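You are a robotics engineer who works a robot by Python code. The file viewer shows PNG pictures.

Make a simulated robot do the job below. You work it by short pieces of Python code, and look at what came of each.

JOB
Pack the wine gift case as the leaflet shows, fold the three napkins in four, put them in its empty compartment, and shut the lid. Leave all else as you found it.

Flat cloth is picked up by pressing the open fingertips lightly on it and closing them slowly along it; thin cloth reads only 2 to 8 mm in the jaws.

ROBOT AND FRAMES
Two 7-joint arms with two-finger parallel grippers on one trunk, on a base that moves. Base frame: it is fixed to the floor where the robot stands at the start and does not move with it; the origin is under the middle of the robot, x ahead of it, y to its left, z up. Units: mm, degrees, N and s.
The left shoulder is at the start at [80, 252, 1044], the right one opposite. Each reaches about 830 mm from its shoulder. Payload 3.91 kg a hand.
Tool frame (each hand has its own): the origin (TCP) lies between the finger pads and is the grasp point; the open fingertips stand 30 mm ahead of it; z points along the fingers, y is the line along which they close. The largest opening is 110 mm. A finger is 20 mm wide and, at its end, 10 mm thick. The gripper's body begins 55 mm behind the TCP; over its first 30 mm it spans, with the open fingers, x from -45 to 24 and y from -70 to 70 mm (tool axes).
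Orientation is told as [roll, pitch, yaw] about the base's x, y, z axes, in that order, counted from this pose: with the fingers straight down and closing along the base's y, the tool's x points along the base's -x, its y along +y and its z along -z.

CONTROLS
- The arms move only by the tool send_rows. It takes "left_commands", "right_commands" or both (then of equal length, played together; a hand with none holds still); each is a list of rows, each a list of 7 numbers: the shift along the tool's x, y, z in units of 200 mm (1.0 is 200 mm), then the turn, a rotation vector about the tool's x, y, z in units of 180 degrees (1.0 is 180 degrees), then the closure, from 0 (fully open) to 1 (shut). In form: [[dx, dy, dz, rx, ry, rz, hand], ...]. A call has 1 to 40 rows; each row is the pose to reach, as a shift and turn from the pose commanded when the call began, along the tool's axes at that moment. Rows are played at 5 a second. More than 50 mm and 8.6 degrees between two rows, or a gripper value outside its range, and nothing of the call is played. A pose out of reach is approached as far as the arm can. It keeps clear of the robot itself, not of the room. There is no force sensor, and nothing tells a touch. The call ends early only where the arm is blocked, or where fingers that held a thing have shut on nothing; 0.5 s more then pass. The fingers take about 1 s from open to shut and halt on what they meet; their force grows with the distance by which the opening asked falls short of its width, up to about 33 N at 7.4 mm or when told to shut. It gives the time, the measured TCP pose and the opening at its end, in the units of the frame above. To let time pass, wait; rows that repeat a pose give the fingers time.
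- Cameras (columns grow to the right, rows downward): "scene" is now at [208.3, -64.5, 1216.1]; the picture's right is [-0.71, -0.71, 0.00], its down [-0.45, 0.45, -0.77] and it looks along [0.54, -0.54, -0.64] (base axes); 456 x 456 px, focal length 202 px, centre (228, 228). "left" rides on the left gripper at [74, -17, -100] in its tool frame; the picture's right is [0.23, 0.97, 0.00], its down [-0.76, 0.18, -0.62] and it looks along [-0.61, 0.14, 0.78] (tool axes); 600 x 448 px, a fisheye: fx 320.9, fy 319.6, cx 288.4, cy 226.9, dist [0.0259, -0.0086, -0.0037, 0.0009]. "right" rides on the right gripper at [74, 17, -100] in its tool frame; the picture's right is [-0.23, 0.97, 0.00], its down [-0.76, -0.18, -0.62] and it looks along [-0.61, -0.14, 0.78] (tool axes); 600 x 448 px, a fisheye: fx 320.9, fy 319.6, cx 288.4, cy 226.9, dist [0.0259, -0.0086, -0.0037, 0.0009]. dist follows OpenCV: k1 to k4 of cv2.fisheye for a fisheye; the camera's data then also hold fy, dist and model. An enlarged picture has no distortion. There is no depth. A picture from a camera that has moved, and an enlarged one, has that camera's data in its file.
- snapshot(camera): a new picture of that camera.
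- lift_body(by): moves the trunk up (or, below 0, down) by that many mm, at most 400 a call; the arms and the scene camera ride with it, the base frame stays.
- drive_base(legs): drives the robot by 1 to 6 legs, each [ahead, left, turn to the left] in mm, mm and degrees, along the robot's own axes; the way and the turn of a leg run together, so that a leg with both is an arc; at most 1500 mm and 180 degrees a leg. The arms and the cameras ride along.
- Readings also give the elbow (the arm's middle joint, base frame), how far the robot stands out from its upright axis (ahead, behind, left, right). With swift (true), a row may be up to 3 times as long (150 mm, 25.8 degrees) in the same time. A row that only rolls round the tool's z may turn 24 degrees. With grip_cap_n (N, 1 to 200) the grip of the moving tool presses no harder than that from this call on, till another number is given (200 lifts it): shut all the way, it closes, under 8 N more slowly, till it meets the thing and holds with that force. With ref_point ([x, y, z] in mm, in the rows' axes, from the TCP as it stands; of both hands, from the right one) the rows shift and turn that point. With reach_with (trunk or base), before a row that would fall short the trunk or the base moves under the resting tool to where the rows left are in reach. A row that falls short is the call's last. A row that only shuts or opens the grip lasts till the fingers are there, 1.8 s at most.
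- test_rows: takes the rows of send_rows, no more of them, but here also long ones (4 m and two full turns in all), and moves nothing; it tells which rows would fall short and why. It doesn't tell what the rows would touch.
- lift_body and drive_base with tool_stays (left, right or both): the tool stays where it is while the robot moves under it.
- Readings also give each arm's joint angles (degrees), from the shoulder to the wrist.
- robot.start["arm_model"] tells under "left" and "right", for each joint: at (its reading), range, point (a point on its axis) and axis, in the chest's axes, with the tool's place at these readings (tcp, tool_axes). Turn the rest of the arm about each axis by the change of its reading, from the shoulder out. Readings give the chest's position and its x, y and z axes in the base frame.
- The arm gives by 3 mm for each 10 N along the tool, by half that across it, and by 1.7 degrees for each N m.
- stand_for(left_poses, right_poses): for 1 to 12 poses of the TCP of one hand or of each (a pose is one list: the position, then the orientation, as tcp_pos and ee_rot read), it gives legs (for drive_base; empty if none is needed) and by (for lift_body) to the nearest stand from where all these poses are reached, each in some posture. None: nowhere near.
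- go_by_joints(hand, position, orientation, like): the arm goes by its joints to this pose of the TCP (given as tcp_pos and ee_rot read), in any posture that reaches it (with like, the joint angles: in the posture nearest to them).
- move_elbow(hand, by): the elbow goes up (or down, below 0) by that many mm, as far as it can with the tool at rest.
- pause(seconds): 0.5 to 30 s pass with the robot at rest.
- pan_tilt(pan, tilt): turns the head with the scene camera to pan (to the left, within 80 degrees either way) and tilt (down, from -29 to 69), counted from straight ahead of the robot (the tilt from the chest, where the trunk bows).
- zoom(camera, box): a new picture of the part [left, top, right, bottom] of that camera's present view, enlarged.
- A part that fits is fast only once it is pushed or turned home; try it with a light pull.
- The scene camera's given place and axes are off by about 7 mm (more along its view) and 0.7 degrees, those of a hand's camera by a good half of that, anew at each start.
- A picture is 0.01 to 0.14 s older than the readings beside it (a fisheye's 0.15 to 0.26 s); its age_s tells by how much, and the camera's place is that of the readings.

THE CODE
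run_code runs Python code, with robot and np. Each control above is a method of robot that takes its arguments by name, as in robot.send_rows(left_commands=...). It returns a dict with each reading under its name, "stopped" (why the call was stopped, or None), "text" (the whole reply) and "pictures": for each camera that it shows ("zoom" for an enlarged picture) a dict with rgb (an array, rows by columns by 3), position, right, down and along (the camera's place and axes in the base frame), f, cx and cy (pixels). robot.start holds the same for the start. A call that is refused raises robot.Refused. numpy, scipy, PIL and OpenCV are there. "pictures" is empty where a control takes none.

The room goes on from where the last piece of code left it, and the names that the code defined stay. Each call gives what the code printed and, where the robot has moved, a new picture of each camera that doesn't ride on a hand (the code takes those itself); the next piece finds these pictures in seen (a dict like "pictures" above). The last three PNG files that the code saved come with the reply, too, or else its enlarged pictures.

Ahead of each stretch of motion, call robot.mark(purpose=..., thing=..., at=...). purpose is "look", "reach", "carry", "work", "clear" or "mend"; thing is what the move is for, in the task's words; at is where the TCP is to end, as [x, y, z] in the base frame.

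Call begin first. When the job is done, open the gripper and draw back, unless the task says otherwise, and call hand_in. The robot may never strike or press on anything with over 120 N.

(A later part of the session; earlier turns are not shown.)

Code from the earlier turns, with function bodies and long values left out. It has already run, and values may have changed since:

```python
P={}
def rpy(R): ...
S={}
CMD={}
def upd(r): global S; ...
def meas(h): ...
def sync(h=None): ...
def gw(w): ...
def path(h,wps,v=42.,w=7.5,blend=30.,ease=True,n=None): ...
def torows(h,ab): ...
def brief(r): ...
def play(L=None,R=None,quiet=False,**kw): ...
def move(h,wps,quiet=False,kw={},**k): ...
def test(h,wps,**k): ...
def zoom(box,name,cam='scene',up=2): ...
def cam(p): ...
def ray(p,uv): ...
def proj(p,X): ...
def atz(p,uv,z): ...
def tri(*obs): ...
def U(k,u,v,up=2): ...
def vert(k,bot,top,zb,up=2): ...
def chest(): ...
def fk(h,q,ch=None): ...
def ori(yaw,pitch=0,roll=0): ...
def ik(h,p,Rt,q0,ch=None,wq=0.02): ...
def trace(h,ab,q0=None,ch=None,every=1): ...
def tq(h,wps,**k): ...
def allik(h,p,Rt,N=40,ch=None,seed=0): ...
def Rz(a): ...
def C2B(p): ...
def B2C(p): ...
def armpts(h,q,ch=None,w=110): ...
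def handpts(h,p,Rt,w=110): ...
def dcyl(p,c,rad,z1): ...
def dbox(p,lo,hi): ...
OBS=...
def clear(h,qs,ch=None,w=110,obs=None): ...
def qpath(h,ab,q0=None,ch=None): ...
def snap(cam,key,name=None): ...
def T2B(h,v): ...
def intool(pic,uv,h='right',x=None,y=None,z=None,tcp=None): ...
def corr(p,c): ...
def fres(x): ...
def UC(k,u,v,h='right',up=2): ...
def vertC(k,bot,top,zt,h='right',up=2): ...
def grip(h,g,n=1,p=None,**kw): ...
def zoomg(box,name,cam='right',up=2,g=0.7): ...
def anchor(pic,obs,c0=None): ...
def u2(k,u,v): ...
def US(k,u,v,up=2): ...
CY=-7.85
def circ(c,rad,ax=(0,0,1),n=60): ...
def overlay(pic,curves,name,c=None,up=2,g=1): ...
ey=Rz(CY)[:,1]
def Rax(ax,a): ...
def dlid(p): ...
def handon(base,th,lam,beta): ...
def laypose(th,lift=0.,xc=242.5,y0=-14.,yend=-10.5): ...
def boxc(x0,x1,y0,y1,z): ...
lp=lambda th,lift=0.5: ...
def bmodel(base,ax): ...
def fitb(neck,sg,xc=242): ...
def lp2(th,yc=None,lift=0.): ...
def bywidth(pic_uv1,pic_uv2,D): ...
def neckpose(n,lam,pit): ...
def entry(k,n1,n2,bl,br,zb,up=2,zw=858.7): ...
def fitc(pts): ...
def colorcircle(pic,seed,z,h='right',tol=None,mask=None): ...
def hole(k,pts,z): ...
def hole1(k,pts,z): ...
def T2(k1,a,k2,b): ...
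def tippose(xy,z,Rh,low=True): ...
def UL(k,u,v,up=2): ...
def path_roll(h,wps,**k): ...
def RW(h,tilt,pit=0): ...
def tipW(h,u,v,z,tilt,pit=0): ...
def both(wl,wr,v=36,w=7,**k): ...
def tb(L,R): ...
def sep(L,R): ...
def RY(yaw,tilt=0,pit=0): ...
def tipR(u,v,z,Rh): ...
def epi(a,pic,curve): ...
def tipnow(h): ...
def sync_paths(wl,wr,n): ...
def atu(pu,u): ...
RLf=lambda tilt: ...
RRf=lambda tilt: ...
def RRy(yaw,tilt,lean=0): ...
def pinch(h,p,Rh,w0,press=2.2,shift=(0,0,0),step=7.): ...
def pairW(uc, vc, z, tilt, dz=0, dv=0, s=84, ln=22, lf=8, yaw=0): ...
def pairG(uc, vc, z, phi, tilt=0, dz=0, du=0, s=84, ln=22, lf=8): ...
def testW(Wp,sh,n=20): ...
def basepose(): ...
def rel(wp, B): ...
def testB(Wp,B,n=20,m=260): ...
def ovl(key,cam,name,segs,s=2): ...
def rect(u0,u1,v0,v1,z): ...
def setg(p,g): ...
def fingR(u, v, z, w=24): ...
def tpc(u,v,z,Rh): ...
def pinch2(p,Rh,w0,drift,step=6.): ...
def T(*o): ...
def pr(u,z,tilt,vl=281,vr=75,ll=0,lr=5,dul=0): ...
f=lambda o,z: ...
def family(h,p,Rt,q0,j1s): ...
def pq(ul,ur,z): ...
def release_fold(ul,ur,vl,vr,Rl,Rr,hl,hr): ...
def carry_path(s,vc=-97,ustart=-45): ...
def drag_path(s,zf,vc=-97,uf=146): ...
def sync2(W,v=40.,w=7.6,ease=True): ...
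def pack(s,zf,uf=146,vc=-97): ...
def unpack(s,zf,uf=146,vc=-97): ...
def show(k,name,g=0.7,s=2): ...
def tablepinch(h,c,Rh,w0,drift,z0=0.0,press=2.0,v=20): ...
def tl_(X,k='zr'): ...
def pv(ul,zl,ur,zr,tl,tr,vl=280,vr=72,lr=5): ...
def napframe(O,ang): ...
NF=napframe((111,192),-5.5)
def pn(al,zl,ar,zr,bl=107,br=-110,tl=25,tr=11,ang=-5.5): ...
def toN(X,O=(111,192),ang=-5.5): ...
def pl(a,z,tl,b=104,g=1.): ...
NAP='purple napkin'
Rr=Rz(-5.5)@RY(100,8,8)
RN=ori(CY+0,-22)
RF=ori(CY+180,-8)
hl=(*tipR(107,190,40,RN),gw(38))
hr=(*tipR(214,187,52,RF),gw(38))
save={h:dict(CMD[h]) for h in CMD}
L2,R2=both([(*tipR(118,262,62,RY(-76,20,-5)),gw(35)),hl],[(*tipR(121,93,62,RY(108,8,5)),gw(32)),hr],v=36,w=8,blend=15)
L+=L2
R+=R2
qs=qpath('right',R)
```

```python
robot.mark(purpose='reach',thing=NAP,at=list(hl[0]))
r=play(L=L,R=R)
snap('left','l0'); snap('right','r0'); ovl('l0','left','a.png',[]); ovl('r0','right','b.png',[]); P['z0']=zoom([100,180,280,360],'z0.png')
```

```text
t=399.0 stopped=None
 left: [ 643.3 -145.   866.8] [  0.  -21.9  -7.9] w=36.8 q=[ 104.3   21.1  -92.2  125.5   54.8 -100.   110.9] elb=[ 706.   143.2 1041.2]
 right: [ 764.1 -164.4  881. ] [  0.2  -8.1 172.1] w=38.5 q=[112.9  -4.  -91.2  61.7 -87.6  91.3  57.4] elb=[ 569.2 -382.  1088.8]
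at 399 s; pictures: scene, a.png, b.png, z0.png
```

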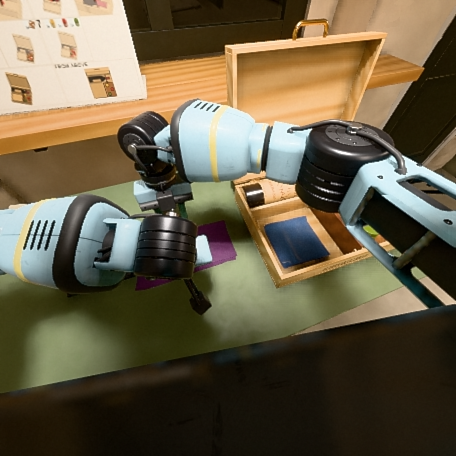

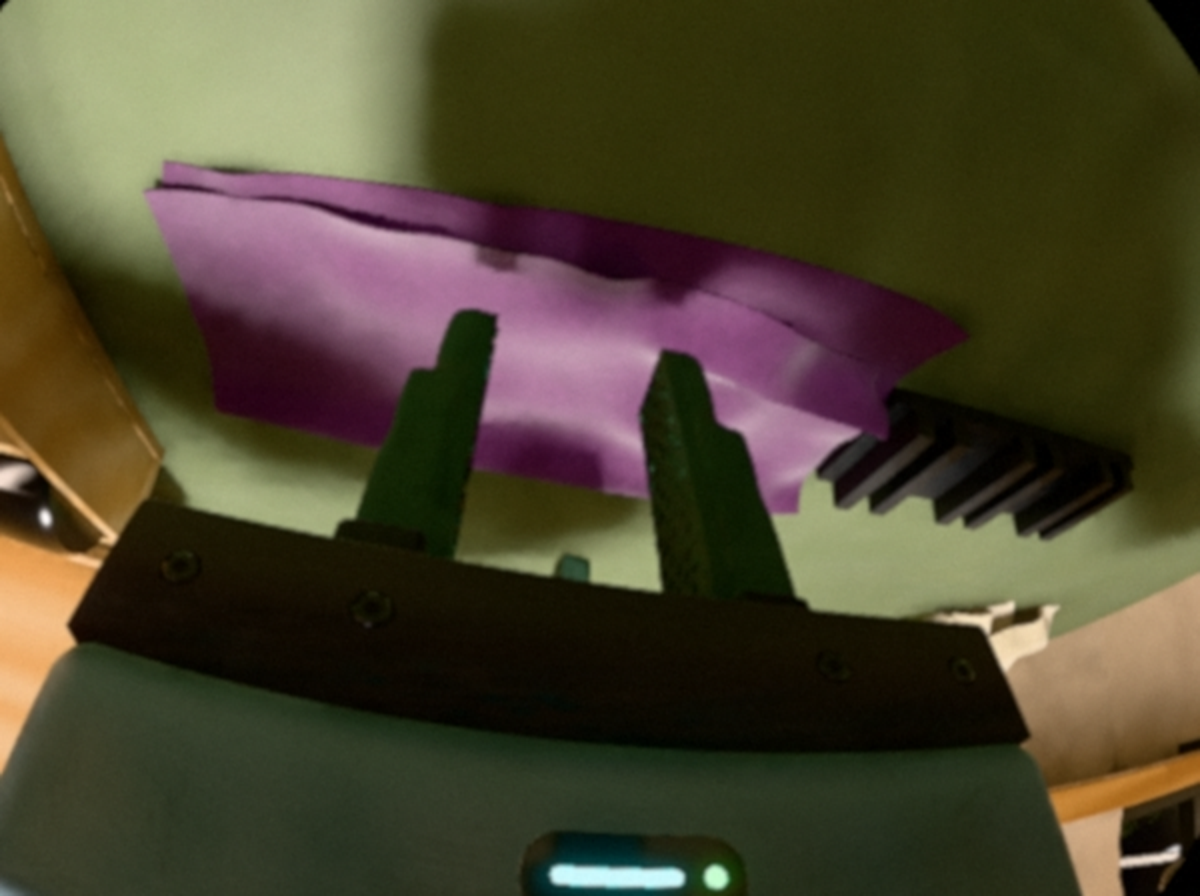

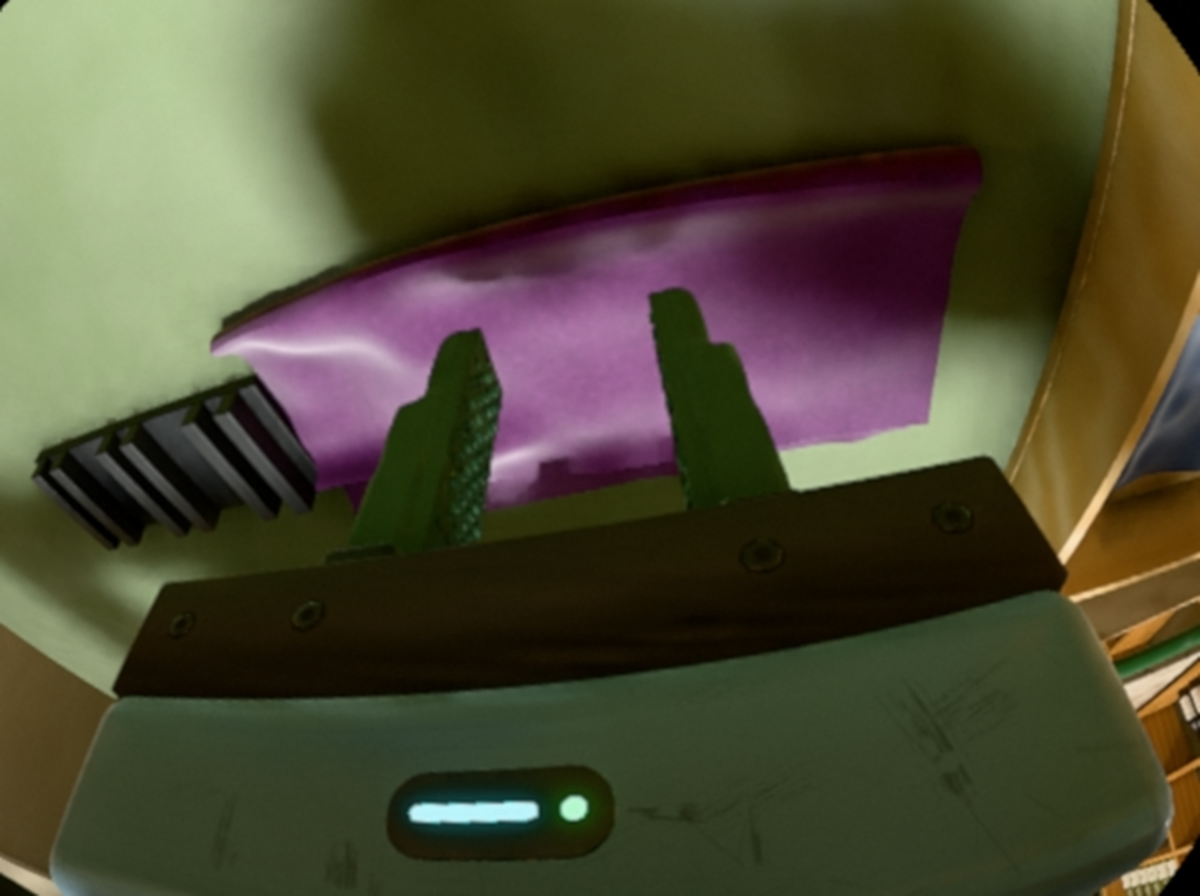

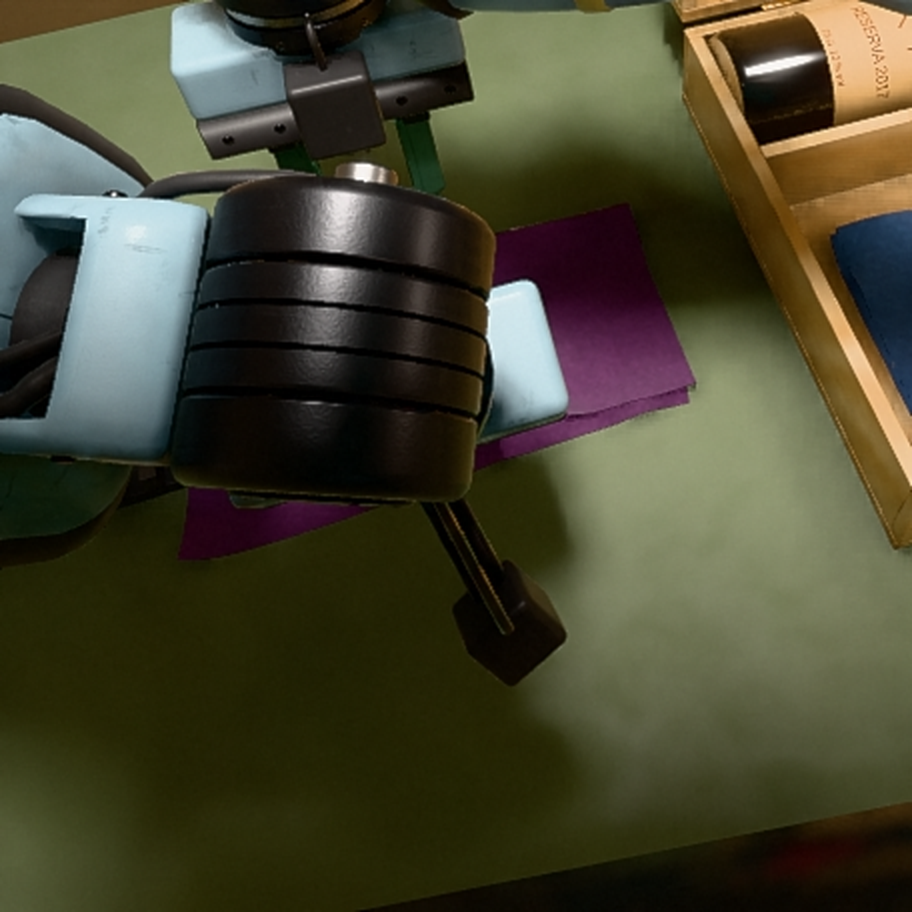

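```python
for nm,px,z in (('lowR',(165,161),1),('lowL',(968,337),1.5),('topR',(146,192),4),('low a',(450,196),1),('low b',(560,212),1),('low c',(700,238),1),('top a',(450,238),4),('top b',(560,262),4),('top c',(620,279),4),('top d',(700,292),3),('foldR',(217,408),4),('foldL',(797,512),6)):
    print(nm,f(UL('l0',*px),z))
for nm,px,z in (('foldR',(980,160),4),('foldL',(213,345),5),('f1',(450,236),3),('f2',(560,207),3),('f3',(700,178),3),('nearR',(928,422),3)):
    print(nm,f(UC('r0',*px),z))
print(f(US('z0',179,558),1),f(US('z0',689,402),1),f(US('z0',695,384),4),f(US('z0',628,204),4))
```

```text
lowR [93.7 69.4  1. ]
lowL [ 96.4 313.9   1.5]
topR [103.4  61.6   4. ]
low a [ 94.7 153.1   1. ]
low b [ 93.3 181.7   1. ]
low c [ 91.1 218.6   1. ]
top a [106.7 154.5   4. ]
top b [108.  184.8   4. ]
top c [109.5 201.9   4. ]
top d [108.4 224.9   3. ]
foldR [223.1  54.6   4. ]
foldL [221.7 317.    6. ]
foldR [224.8  55.4   4. ]
foldL [215.2 317.4   5. ]
f1 [227.3 221.7   3. ]
f2 [228.1 187.9   3. ]
f3 [228.8 146.8   3. ]
nearR [107.5  58.2   3. ]
[ 99.8 313.1   1. ] [100.6  65.1   1. ] [107.7  59.5   4. ] [227.1  56.9   4. ]
at 399 s; pictures: none, as the robot has not moved
```

```python
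ang=-1.5
RN=ori(CY+ang,-22); RF=ori(CY+180+ang,-8)
pL=tpc(112,189.5,-0.3,RN); pR=tpc(212,186.8,1.0,RF); g=gw(38)
L,R=both([(pL+[0,0,12],RN,g),(pL,RN,g)],[(pR+[0,0,14],RF,g),(pR,RF,g)],v=18,blend=6)
print(len(L),tb(L,R))
robot.mark(purpose='reach',thing=NAP,at=list(pL))
r=play(L=L,R=R)
print(meas('left')[0]-pL,meas('right')[0]-pR)
P['zl']=zoomg([190,100,390,250],'zl.png',cam='left',g=0.5); P['zr']=zoomg([190,90,390,240],'zr.png',cam='right',g=0.5)
```

```text
5 every row is in reach
t=400.7 stopped=None
 left: [ 647.5 -146.4  831.5] [  0.1 -22.   -9.1] w=36.8 q=[101.8  21.4 -96.2 122.8  49.9 -95.7 109. ] elb=[ 702.1  146.8 1026.9]
 right: [ 762.4 -165.2  833.8] [  0.   -7.9 170.6] w=37.1 q=[108.6  -4.3 -93.5  60.2 -90.2  87.1  57.7] elb=[ 566.2 -379.1 1063. ]
[-0.8  0.3  1.4] [0.2 0.4 2.9]
at 401 s; pictures: scene, zl.png, zr.png
```

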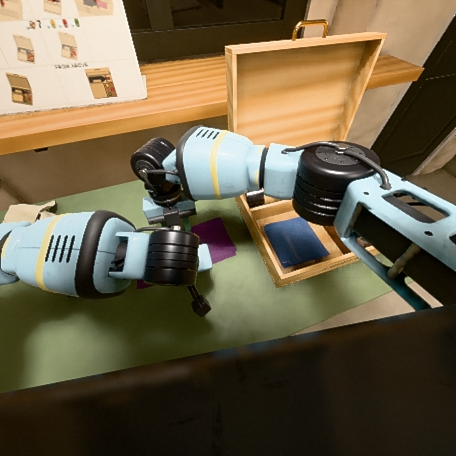

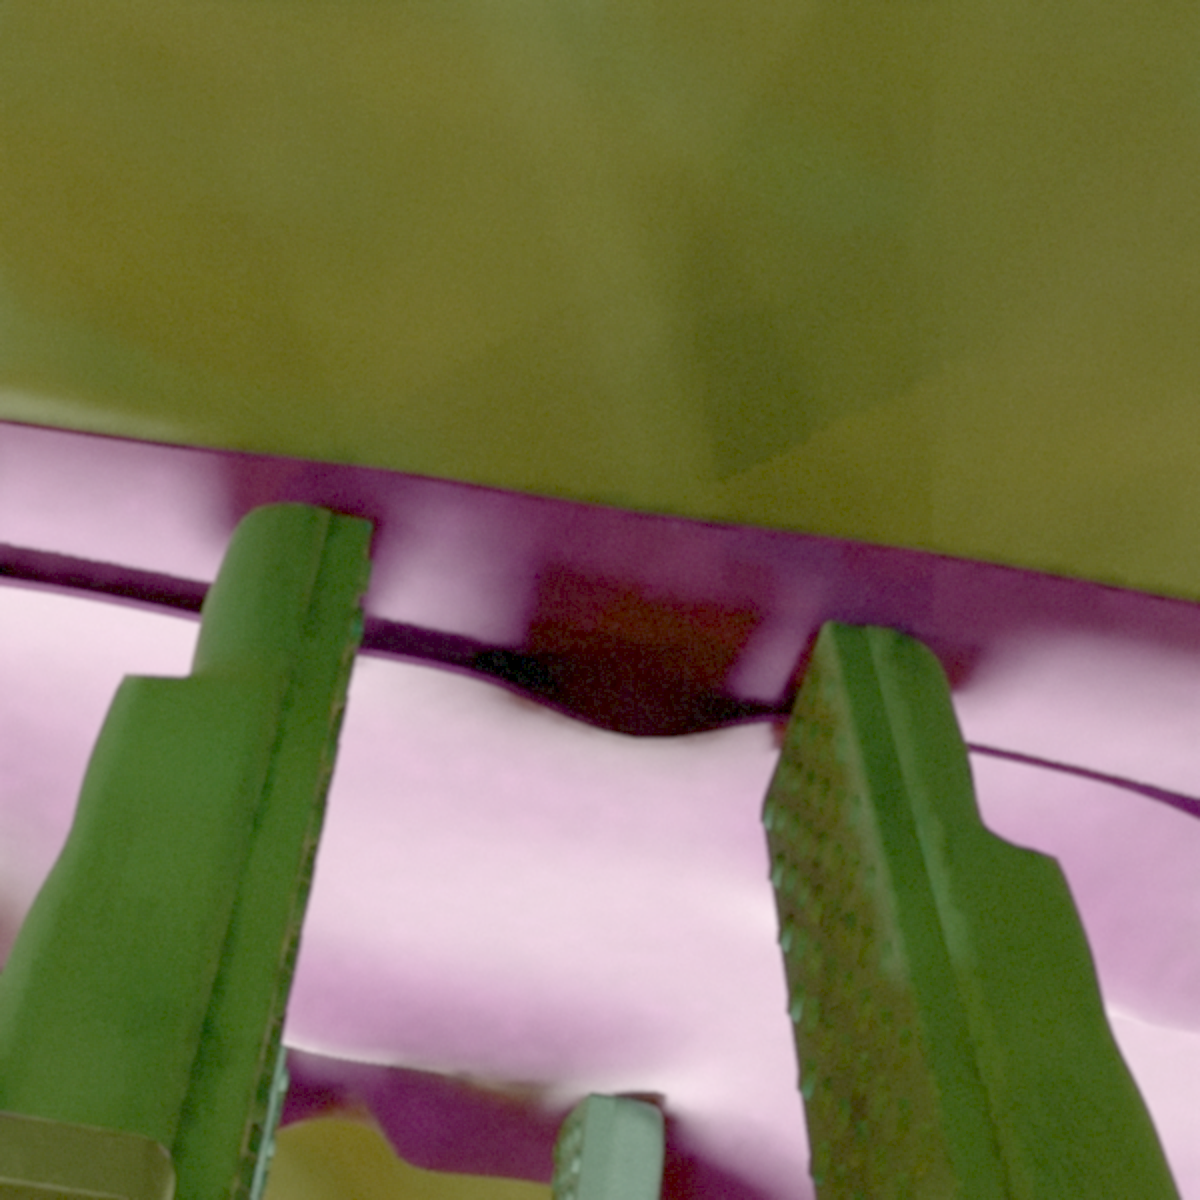

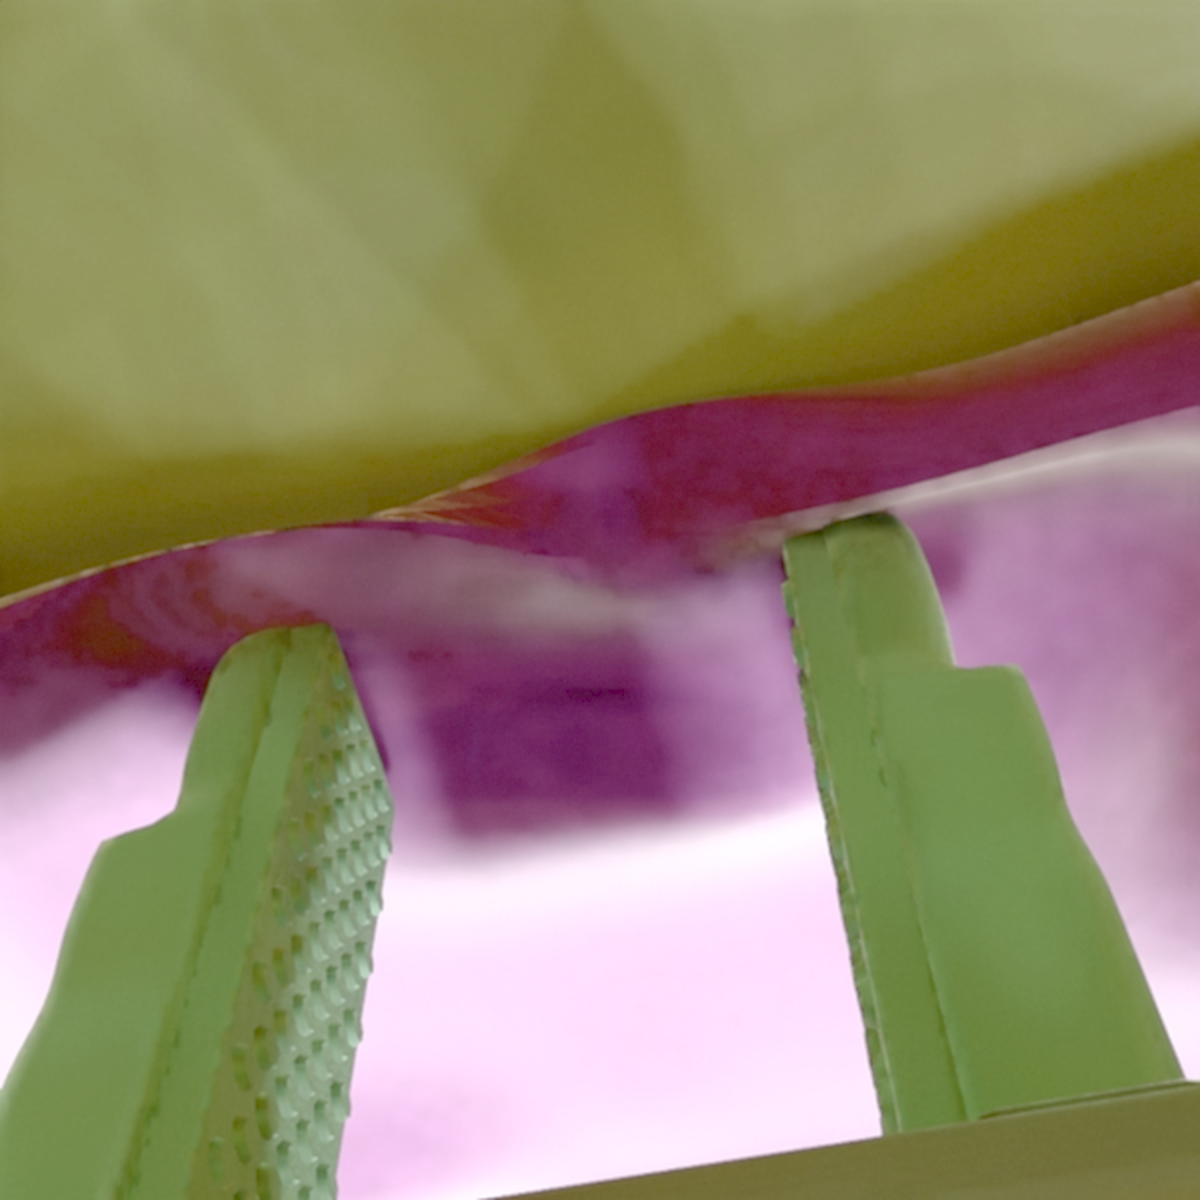

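```python
robot.mark(purpose='work',thing=NAP,at=list(pL))
r=play(L=pinch2(pL,RN,38,-ey),R=pinch2(pR,RF,38,-ey))
P['zl']=zoomg([190,100,390,250],'zl.png',cam='left',g=0.5); P['zr']=zoomg([190,90,390,240],'zr.png',cam='right',g=0.5)
```

```text
t=402.6 stopped=None
 left: [ 646.7 -153.5  831.4] [  0.1 -22.2  -9.5] w=2.2 q=[101.7  20.1 -96.  121.9  49.7 -95.9 108.8] elb=[ 700.8  139.2 1025.1]
 right: [ 761.2 -172.1  833.5] [ -0.3  -7.7 170.8] w=2.2 q=[108.6  -2.8 -93.5  61.9 -90.3  86.8  57.7] elb=[ 565.2 -387.9 1063.1]
at 403 s; pictures: scene, zl.png, zr.png
```

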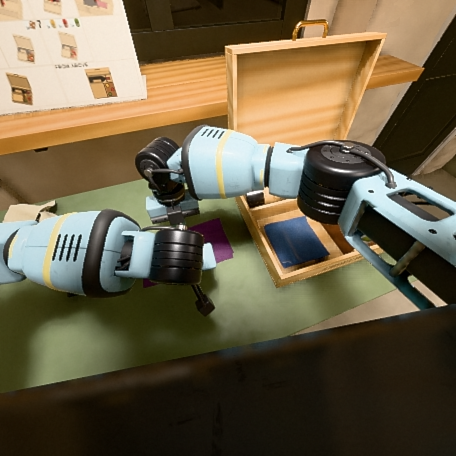

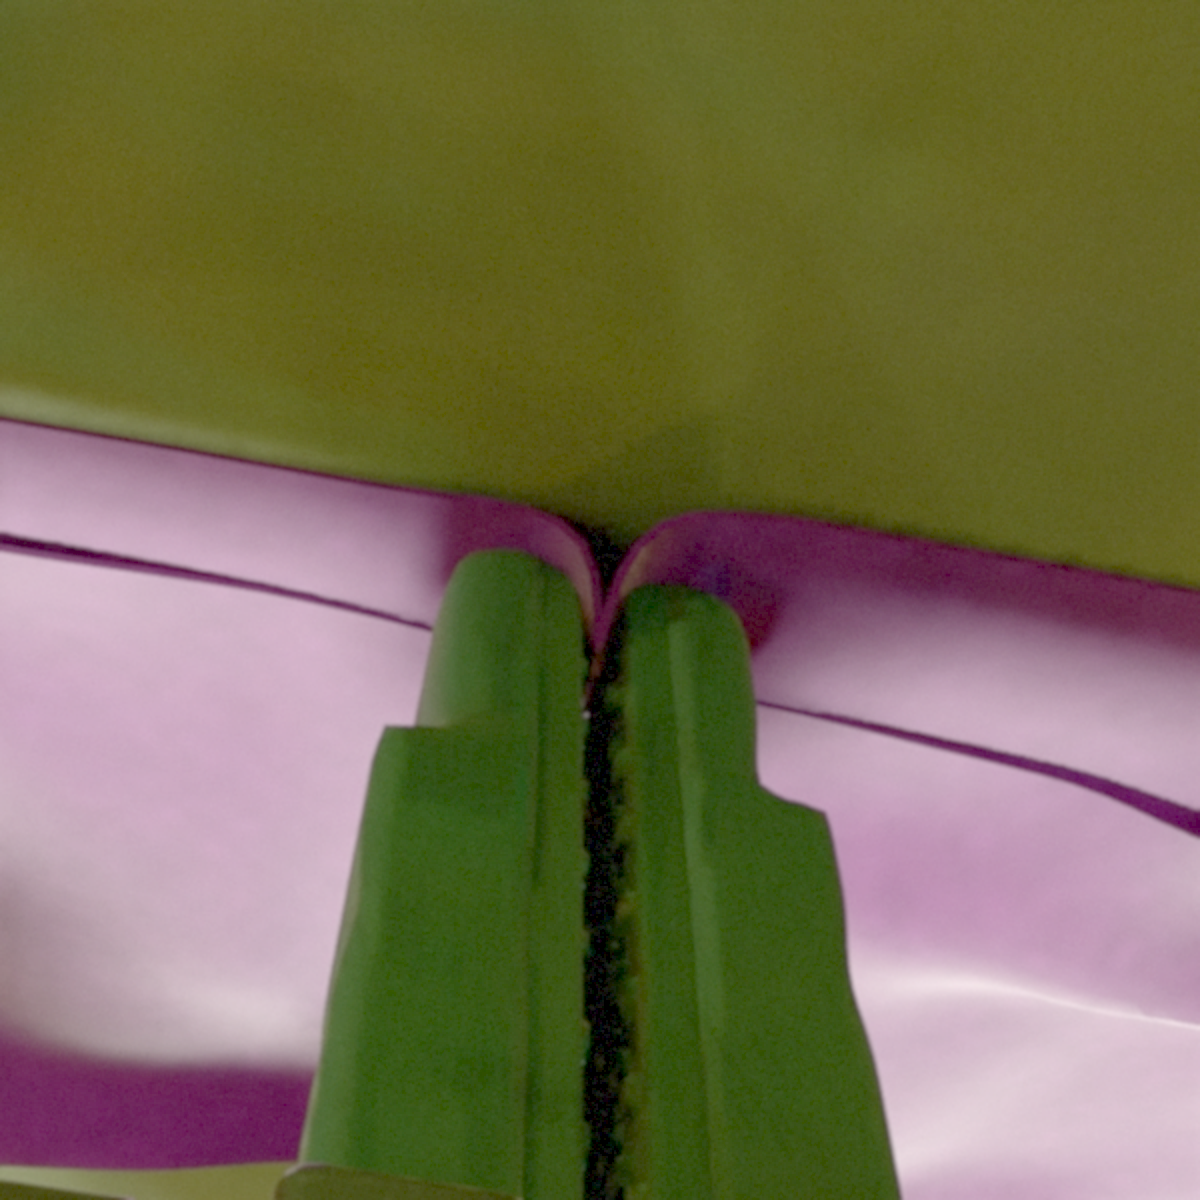

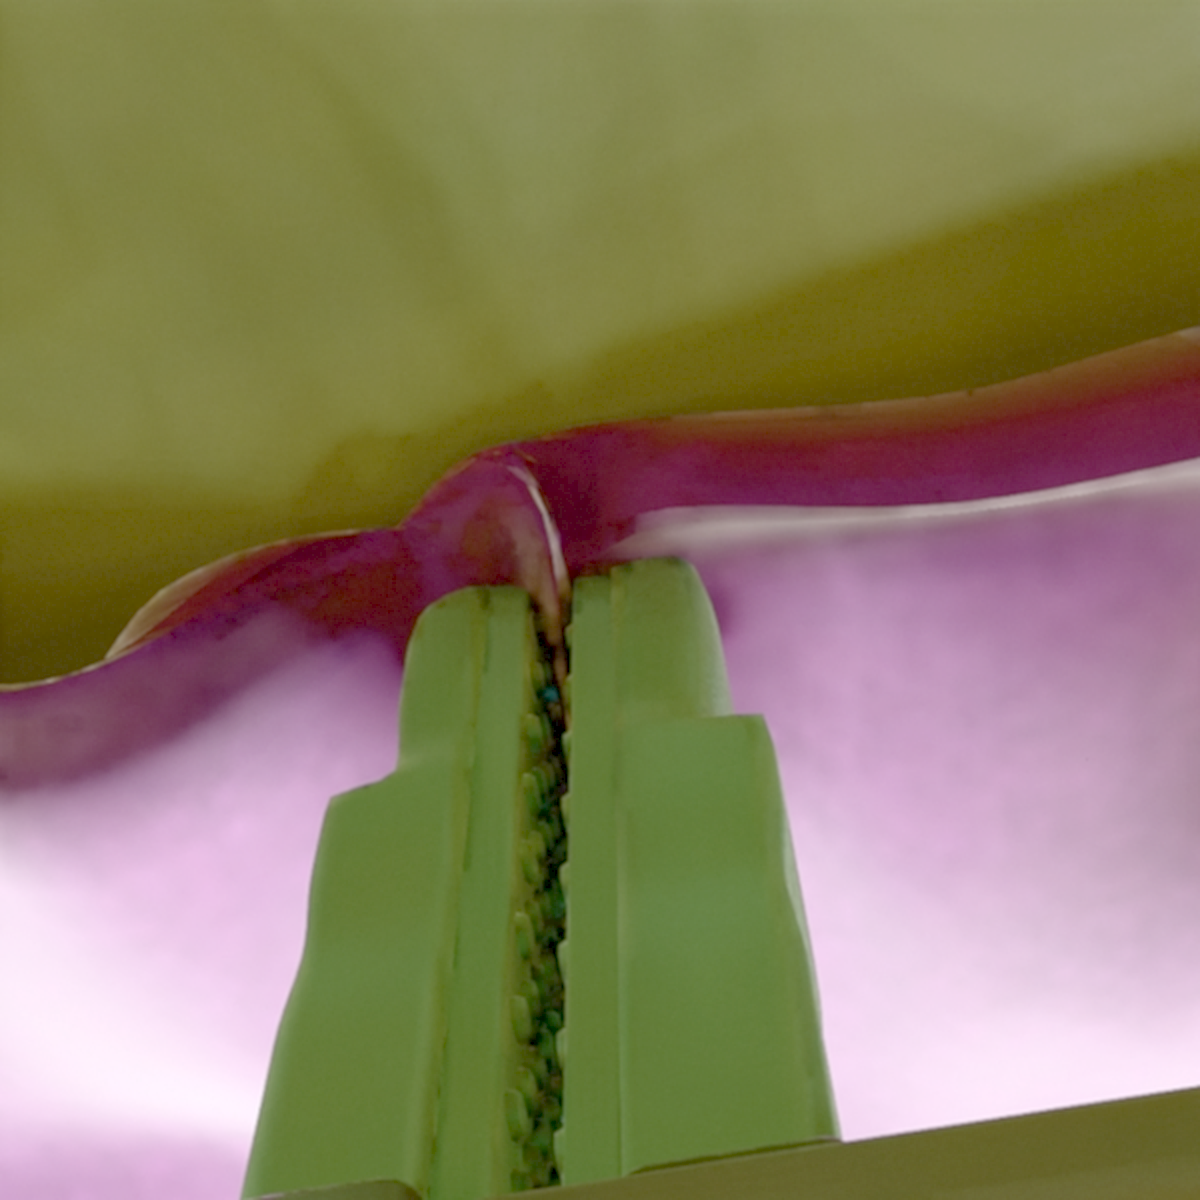

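```python
print(tipnow('left'),tipnow('right'))
s=100.
W=[pairG(162,180,45,-1.5,s=s),pairG(160,176,140,-3,s=s)]
L,R=sync2(W,v=24); print(len(L),sep(L,R),tb(L,R))
robot.mark(purpose='work',thing=NAP,at=list(W[-1][0][0]))
r=play(L=L,R=R)
snap('left','l0'); snap('right','r0'); ovl('l0','left','a.png',[]); ovl('r0','right','b.png',[]); P['z0']=zoom([100,150,280,330],'z0.png')
```

```text
[112.  181.5   3.4] [212.  178.8   2.4]
8 [100. 100. 100. 100. 100. 100. 100. 100.] every row is in reach
t=404.8 stopped=None
 left: [ 645.4 -155.9  966.6] [  0.2 -21.9 -11.1] w=2.2 q=[120.7  19.6 -87.4 125.6  73.3 -99.4 109.4] elb=[ 714.9  132.  1132.8]
 right: [ 757.9 -178.2  968.4] [  0.   -7.9 169.1] w=2.0 q=[120.5  -0.5 -86.1  66.7 -82.6  98.1  62.7] elb=[ 567.  -401.7 1133.1]
at 406 s; pictures: scene, a.png, b.png, z0.png
```

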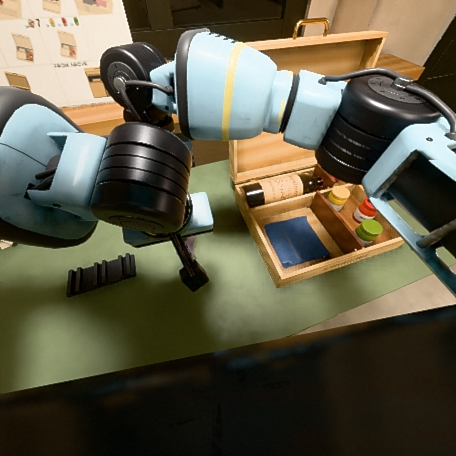

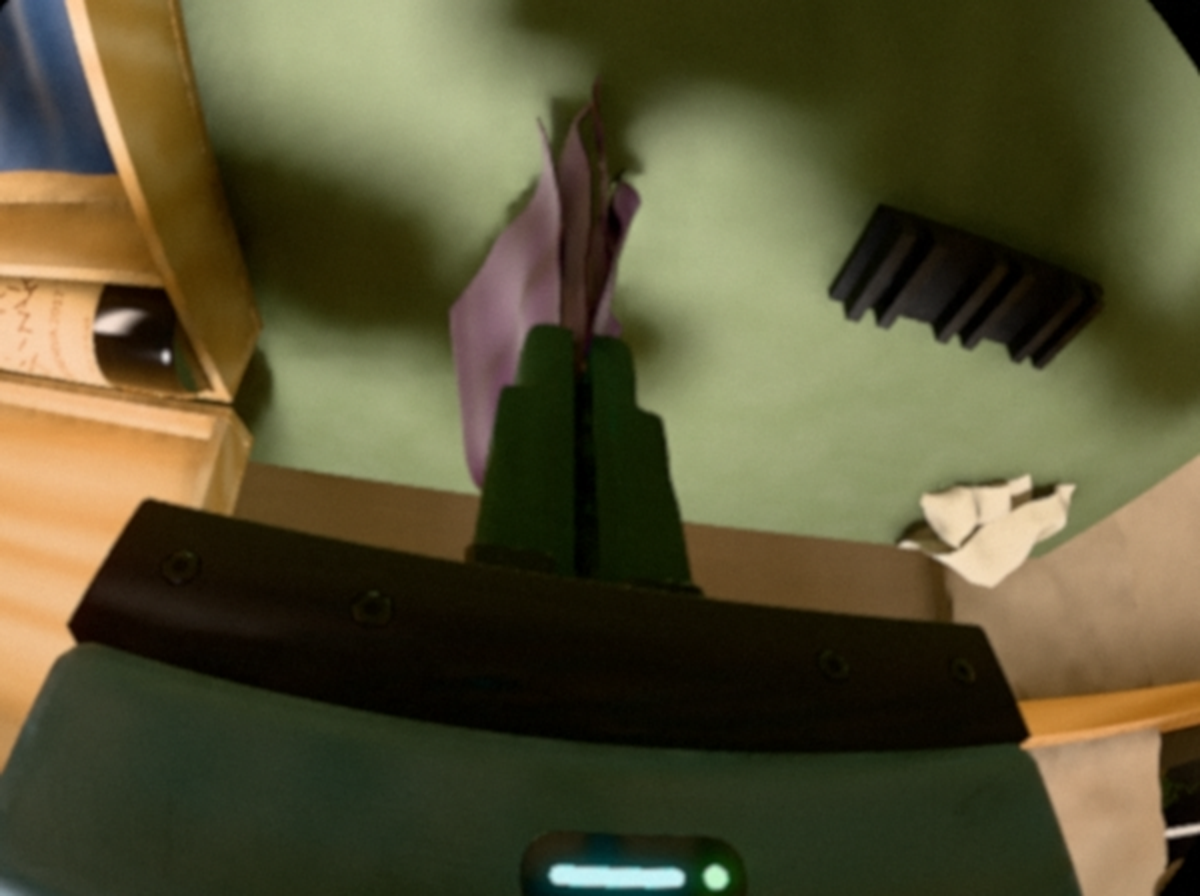

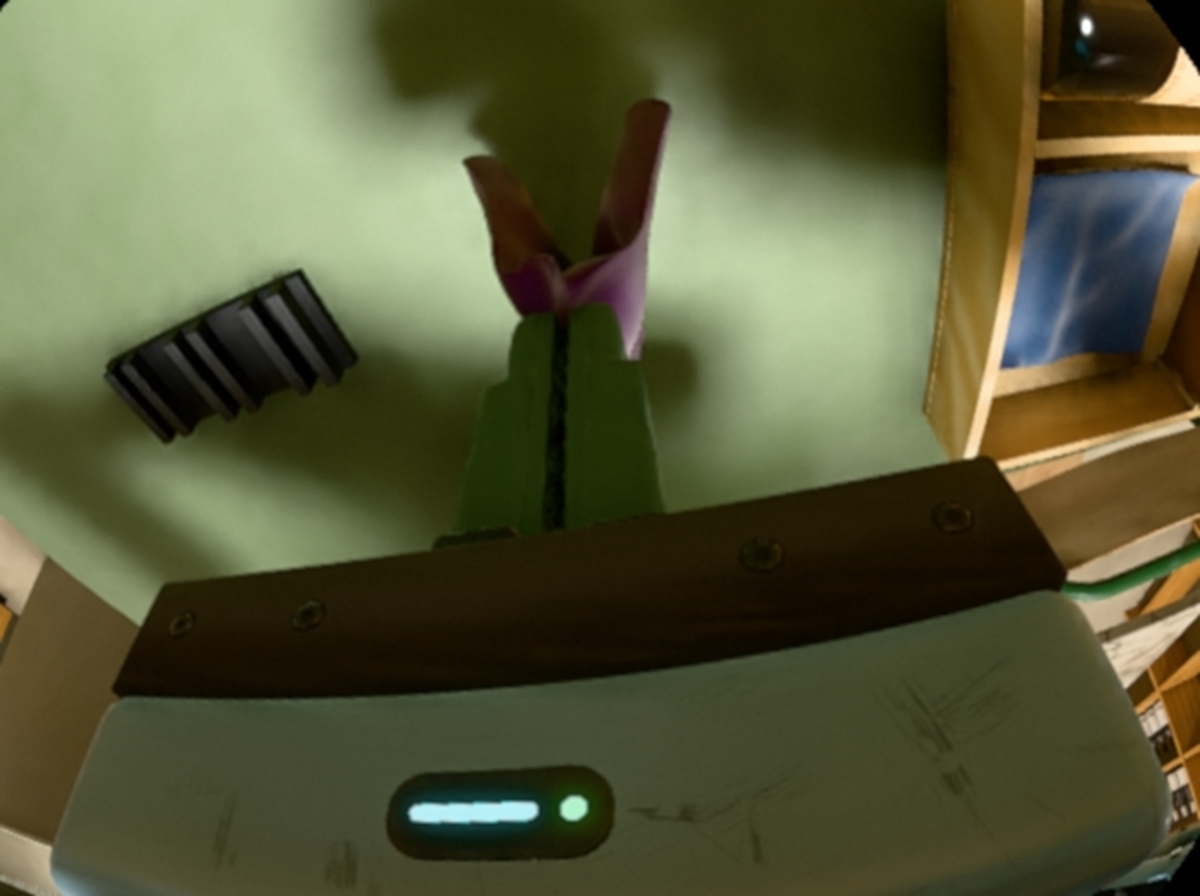

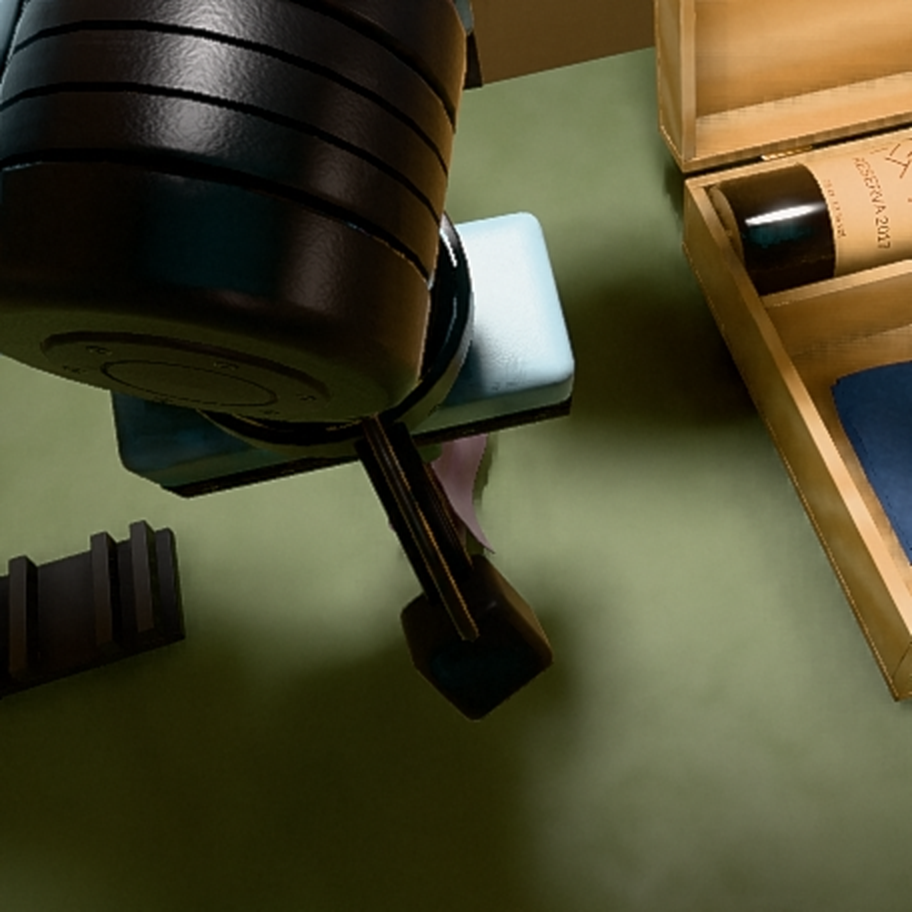

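```python
P['zl']=zoomg([210,25,370,185],'zl.png',cam='left',g=0.55); P['zr']=zoomg([200,35,360,195],'zr.png',cam='right',g=0.55)
for px in ((540,120),(588,105),(598,85),(620,178)): print(px,[f(UL('l0',*px),z) for z in (25,35)])
```

```text
(540, 120) [array([115. , 159.1,  25. ]), array([109. , 159.6,  35. ])]
(588, 105) [array([105.5, 175. ,  25. ]), array([ 99.9, 174.7,  35. ])]
(598, 85) [array([ 96.7, 177. ,  25. ]), array([ 91.6, 176.7,  35. ])]
(620, 178) [array([134.9, 192.2,  25. ]), array([128. , 191.1,  35. ])]
at 406 s; pictures: zl.png, zr.png
```

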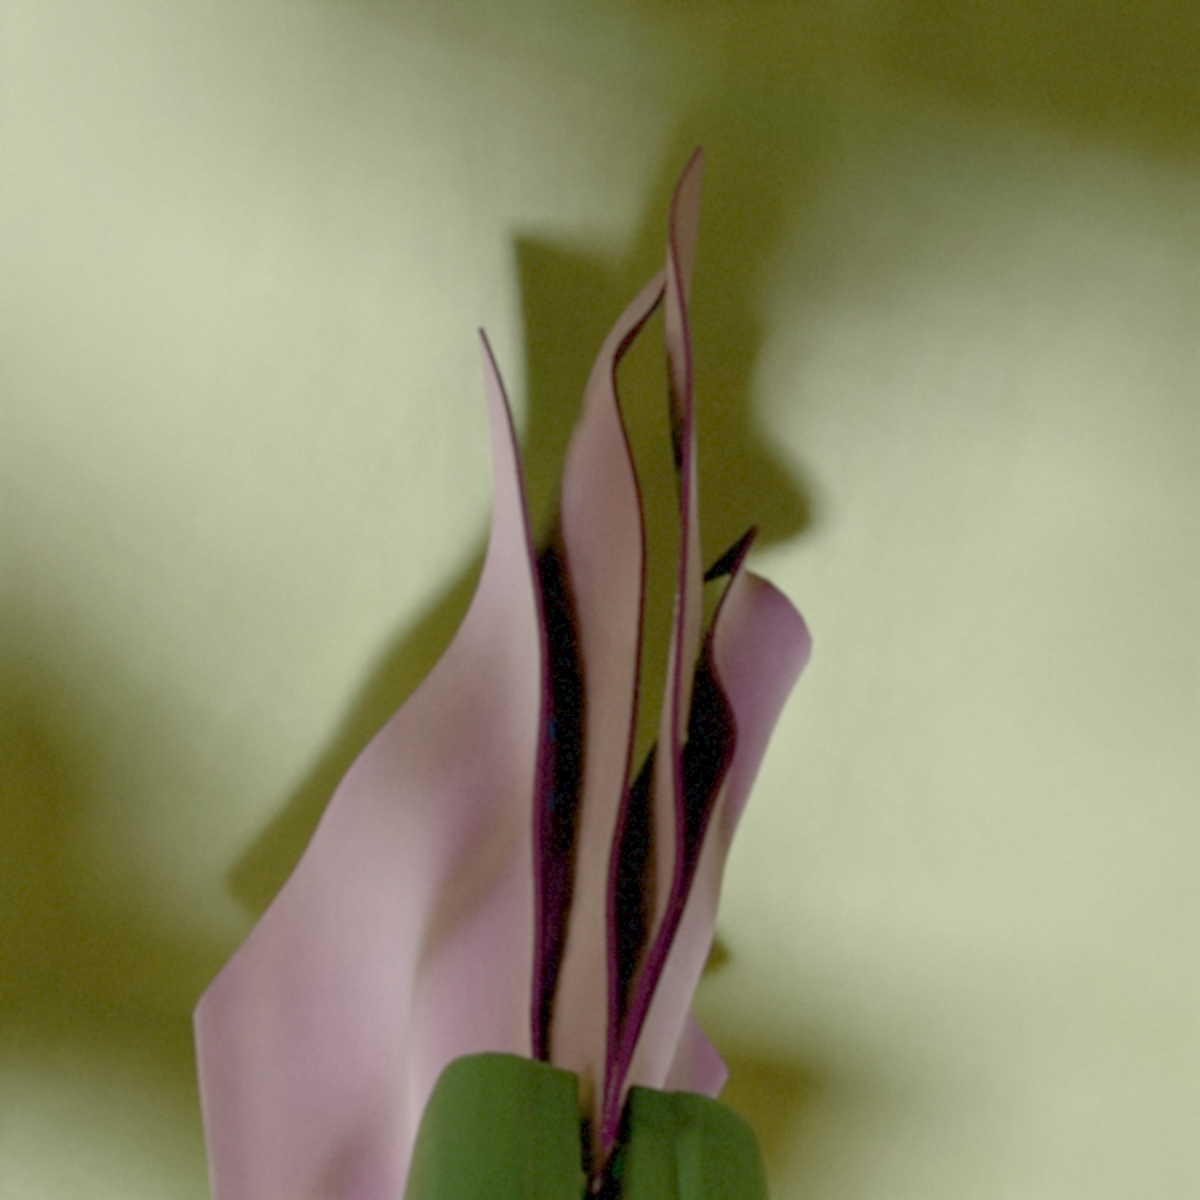

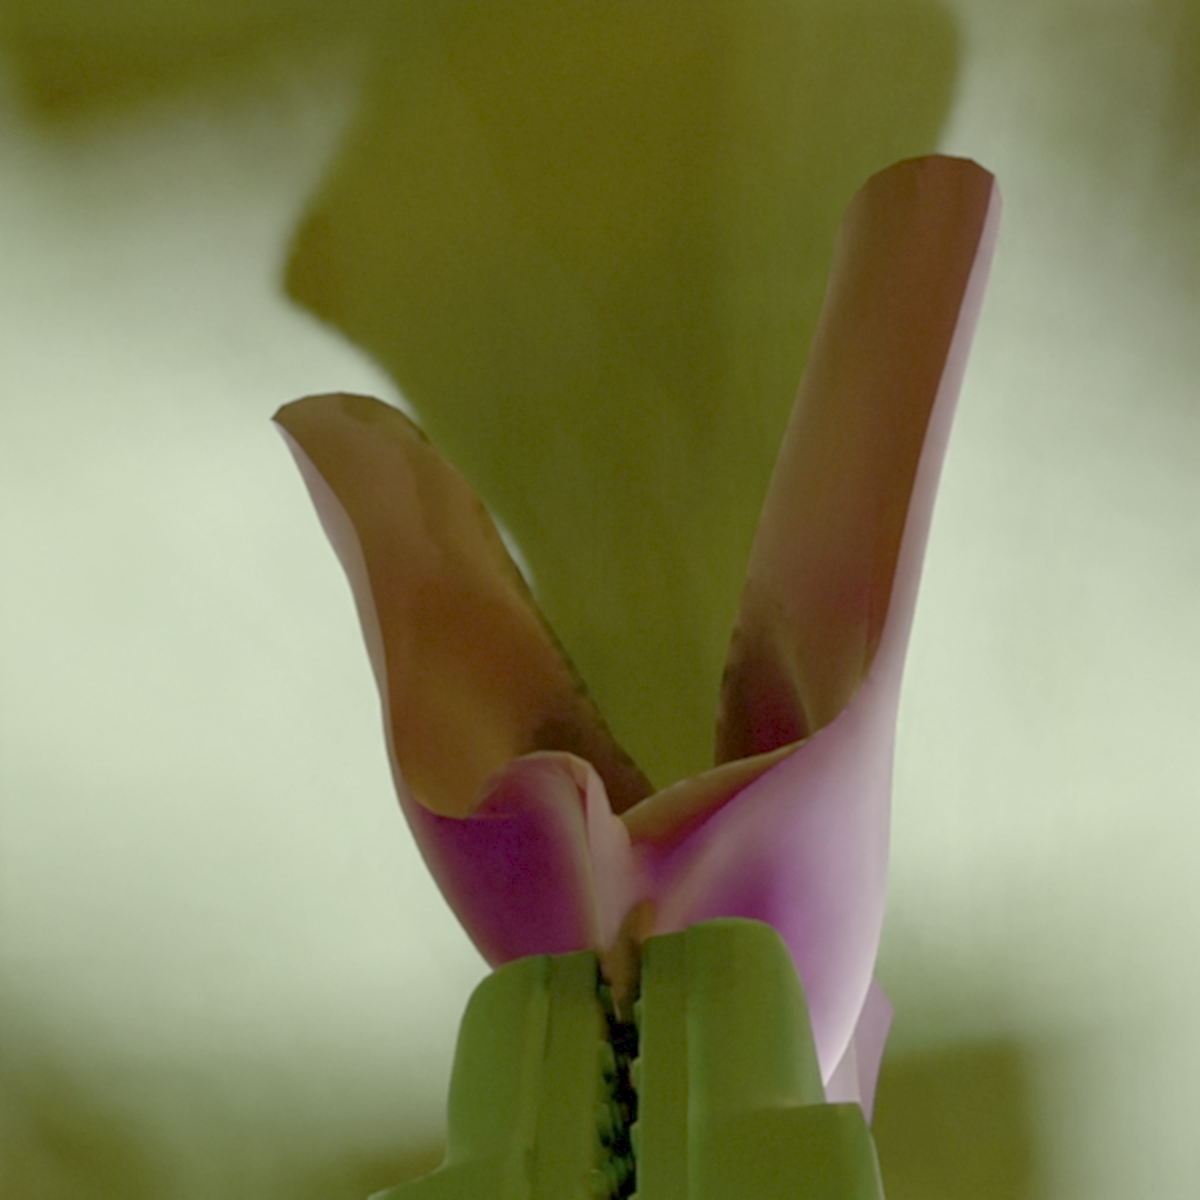

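```python
def side_path(s,zf,uc=100,vf=-150,phi=0):
    k=dict(s=s)
    return [pairG(uc+28,110,142,phi-1,**k),pairG(uc+3,48,132,phi,**k),pairG(uc,8,106,phi,**k),pairG(uc,-35,88,phi,**k),pairG(uc,-76,max(56,zf+22),phi,**k),pairG(uc,vf+37,zf+11,phi,**k),pairG(uc,vf,zf,phi,**k)]
for phi in (0,):
    L,R=sync2(side_path(100,28,uc=104,phi=phi),v=26); print(len(L),tb(L,R))
    qr=qpath('right',R); ql=qpath('left',L)
    print([round(fk('right',q)[2][3][2]) for q in qr]); print([round(fk('left',q)[2][3][2]) for q in ql]); print(np.round(qr[-1]),np.round(ql[-1]))
    clear('right',qr); clear('left',ql)
print(list(OBS))
print(S['right_joint angles'],[j['range'] for j in robot.start['arm_model']['right']['joints']] if 'joints' in robot.start['arm_model']['right'] else robot.start['arm_model']['right'].keys())
```

```text
16 left hand would fall short: row 9, 10, 11, 12, 13, 14, 15, 16 (row 9: the arm would meet the robot's body; short by 7.0 mm and 0.0 degrees; no clear posture reaches the last pose from here; it does with the base -141.0 mm ahead and -141.0 to the left; with reach_with the robot looks for a place from which the rows are in reach)
ik err 11 3
ik err 12 16
ik err 13 32
ik err 14 49
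ik err 15 61
ik err 16 67
[1133, 1132, 1131, 1130, 1127, 1124, 1118, 1111, 1106, 1102, 1095, 1089, 1086, 1083, 1082, 1082]
[1134, 1135, 1135, 1135, 1134, 1131, 1126, 1118, 1113, 1108, 1066, 1050, 1039, 1031, 1026, 1023]
[110.  48. -91.  95. -91.  90.  39.] [100. -23. -90.  75.  49. -85. 104.]
{'lid': (29, 'cam', 7), 'case': (-35, 'finger', 15), 'table': (25, 'finger', 15)}
{'lid': (219, 'body', 15), 'case': (-38, 'finger', 13), 'table': (12, 'finger', 15)}
['lid', 'case', 'table']
[120.5, -0.5, -86.1, 66.7, -82.6, 98.1, 62.7] dict_keys(['at', 'range', 'point', 'axis', 'slides', 'tcp', 'tool_axes'])
at 406 s; pictures: scene
```

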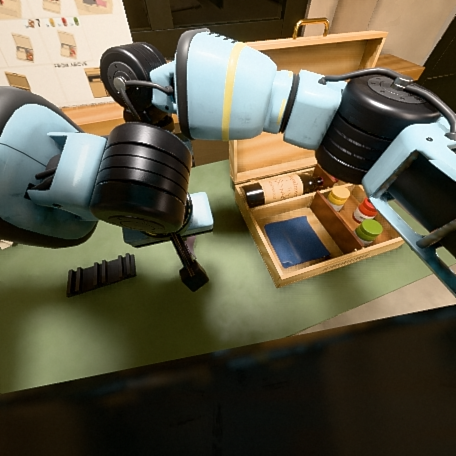

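```python
def carry2(s,vc=-97):
    k=dict(s=s)
    return [pairG(150,140,185,-25,**k),pairG(150,50,212,-62,**k),pairG(185,vc+35,218,-86,**k),pairG(218,vc,208,-90,**k)]
def drag2(s,zf,vc=-97,uf=55):
    k=dict(s=s)
    return [pairG(200,vc,165,-90,1,**k),pairG(165,vc,118,-90,2,**k),pairG(125,vc,max(74,zf+36),-90,4,**k),pairG(90,vc,zf+15,-90,5,**k),pairG(uf,vc,zf,-90,5,**k)]
L,R=sync2(carry2(100)+drag2(100,28),v=30); print(len(L),tb(L,R))
qr=qpath('right',R); ql=qpath('left',L)
print([round(fk('right',q)[2][3][2]) for q in qr]); print([round(fk('left',q)[2][3][2]) for q in ql]); print(np.round(qr)[:,6],np.round(ql[-1]),np.round(qr[-1]))
clear('right',qr,w=30); clear('left',ql,w=30); print(sep(L,R))
```

```text
24 every row is in reach
[1137, 1145, 1151, 1155, 1158, 1160, 1162, 1163, 1163, 1163, 1163, 1162, 1161, 1159, 1152, 1138, 1128, 1119, 1111, 1104, 1098, 1093, 1092, 1092]
[1138, 1147, 1152, 1154, 1155, 1154, 1153, 1150, 1148, 1146, 1145, 1144, 1145, 1145, 1137, 1119, 1106, 1093, 1082, 1072, 1061, 1051, 1046, 1043]
[ 67.  75.  82.  90.  97. 104. 110. 116. 120. 122. 123. 125. 125. 122. 122. 124. 126. 128. 129. 131. 133. 135. 136. 136.] [106.  -5. -93.  94.  65. -69.  19.] [108.  71. -92. 126. -98.  73. 136.]
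{'lid': (37, 'cam', 3), 'case': (-37, 'finger', 23), 'table': (23, 'finger', 23)}
{'lid': (38, 'body', 14), 'case': (-37, 'finger', 23), 'table': (23, 'finger', 23)}
[100. 100. 100. 100.  99.  97.  96.  98. 102. 102. 101. 100. 100. 100. 100. 100. 100. 100. 100. 100. 100. 100. 100. 100.]
at 406 s; pictures: scene
```

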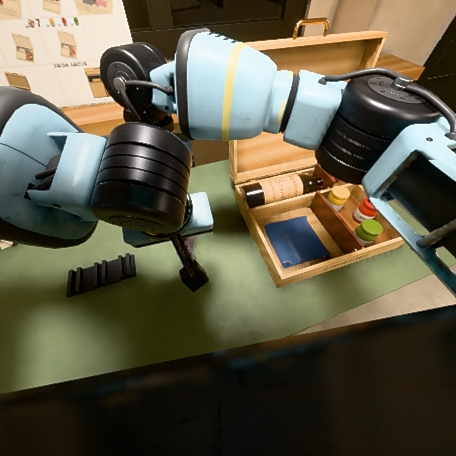

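```python
def carry2(s,vc=-97):
    k=dict(s=s)
    return [pairG(150,140,185,-25,**k),pairG(148,95,204,-44,**k),pairG(152,45,212,-63,**k),pairG(166,-10,217,-77,**k),pairG(190,vc+32,217,-87,**k),pairG(216,vc,204,-90,**k)]
W=carry2(100)+drag2(100,28)[:1]
L,R=sync2(W,v=36); t=tb(L,R); print(len(L),t,sep(L,R)); clear('right',qpath('right',R),w=30); clear('left',qpath('left',L),w=30)
if 'every row' in t:
    robot.mark(purpose='carry',thing=NAP,at=list(drag2(100,28)[-1][1][0]))
    r=play(L=L,R=R)
snap('left','l0'); snap('right','r0'); ovl('l0','left','a.png',[]); ovl('r0','right','b.png',[]); P['z0']=zoom([230,130,380,300],'z0.png')
```

```text
16 every row is in reach [100. 100. 100. 100. 100. 100. 100.  99. 100. 100. 100. 100. 100. 100. 100. 100.]
{'lid': (36, 'cam', 4), 'case': (102, 'finger', 15), 'table': (146, 'finger', 0)}
{'lid': (37, 'body', 13), 'case': (101, 'finger', 15), 'table': (146, 'finger', 0)}
t=409.8 stopped=None
 left: [ 715.  -383.9  991.4] [  0.8 -22.4 -98.2] w=2.1 q=[117.2  -5.9 -79.5  65.5  88.1 -77.1 -11. ] elb=[ 678.    -9.9 1121.1]
 right: [ 699.5 -497.4  993. ] [-0.9 -8.1 82.3] w=2.0 q=[122.4  48.6 -85.8  90.5 -80.9  92.1 124.1] elb=[ 406.  -629.1 1140.9]
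at 410 s; pictures: scene, a.png, b.png, z0.png
```

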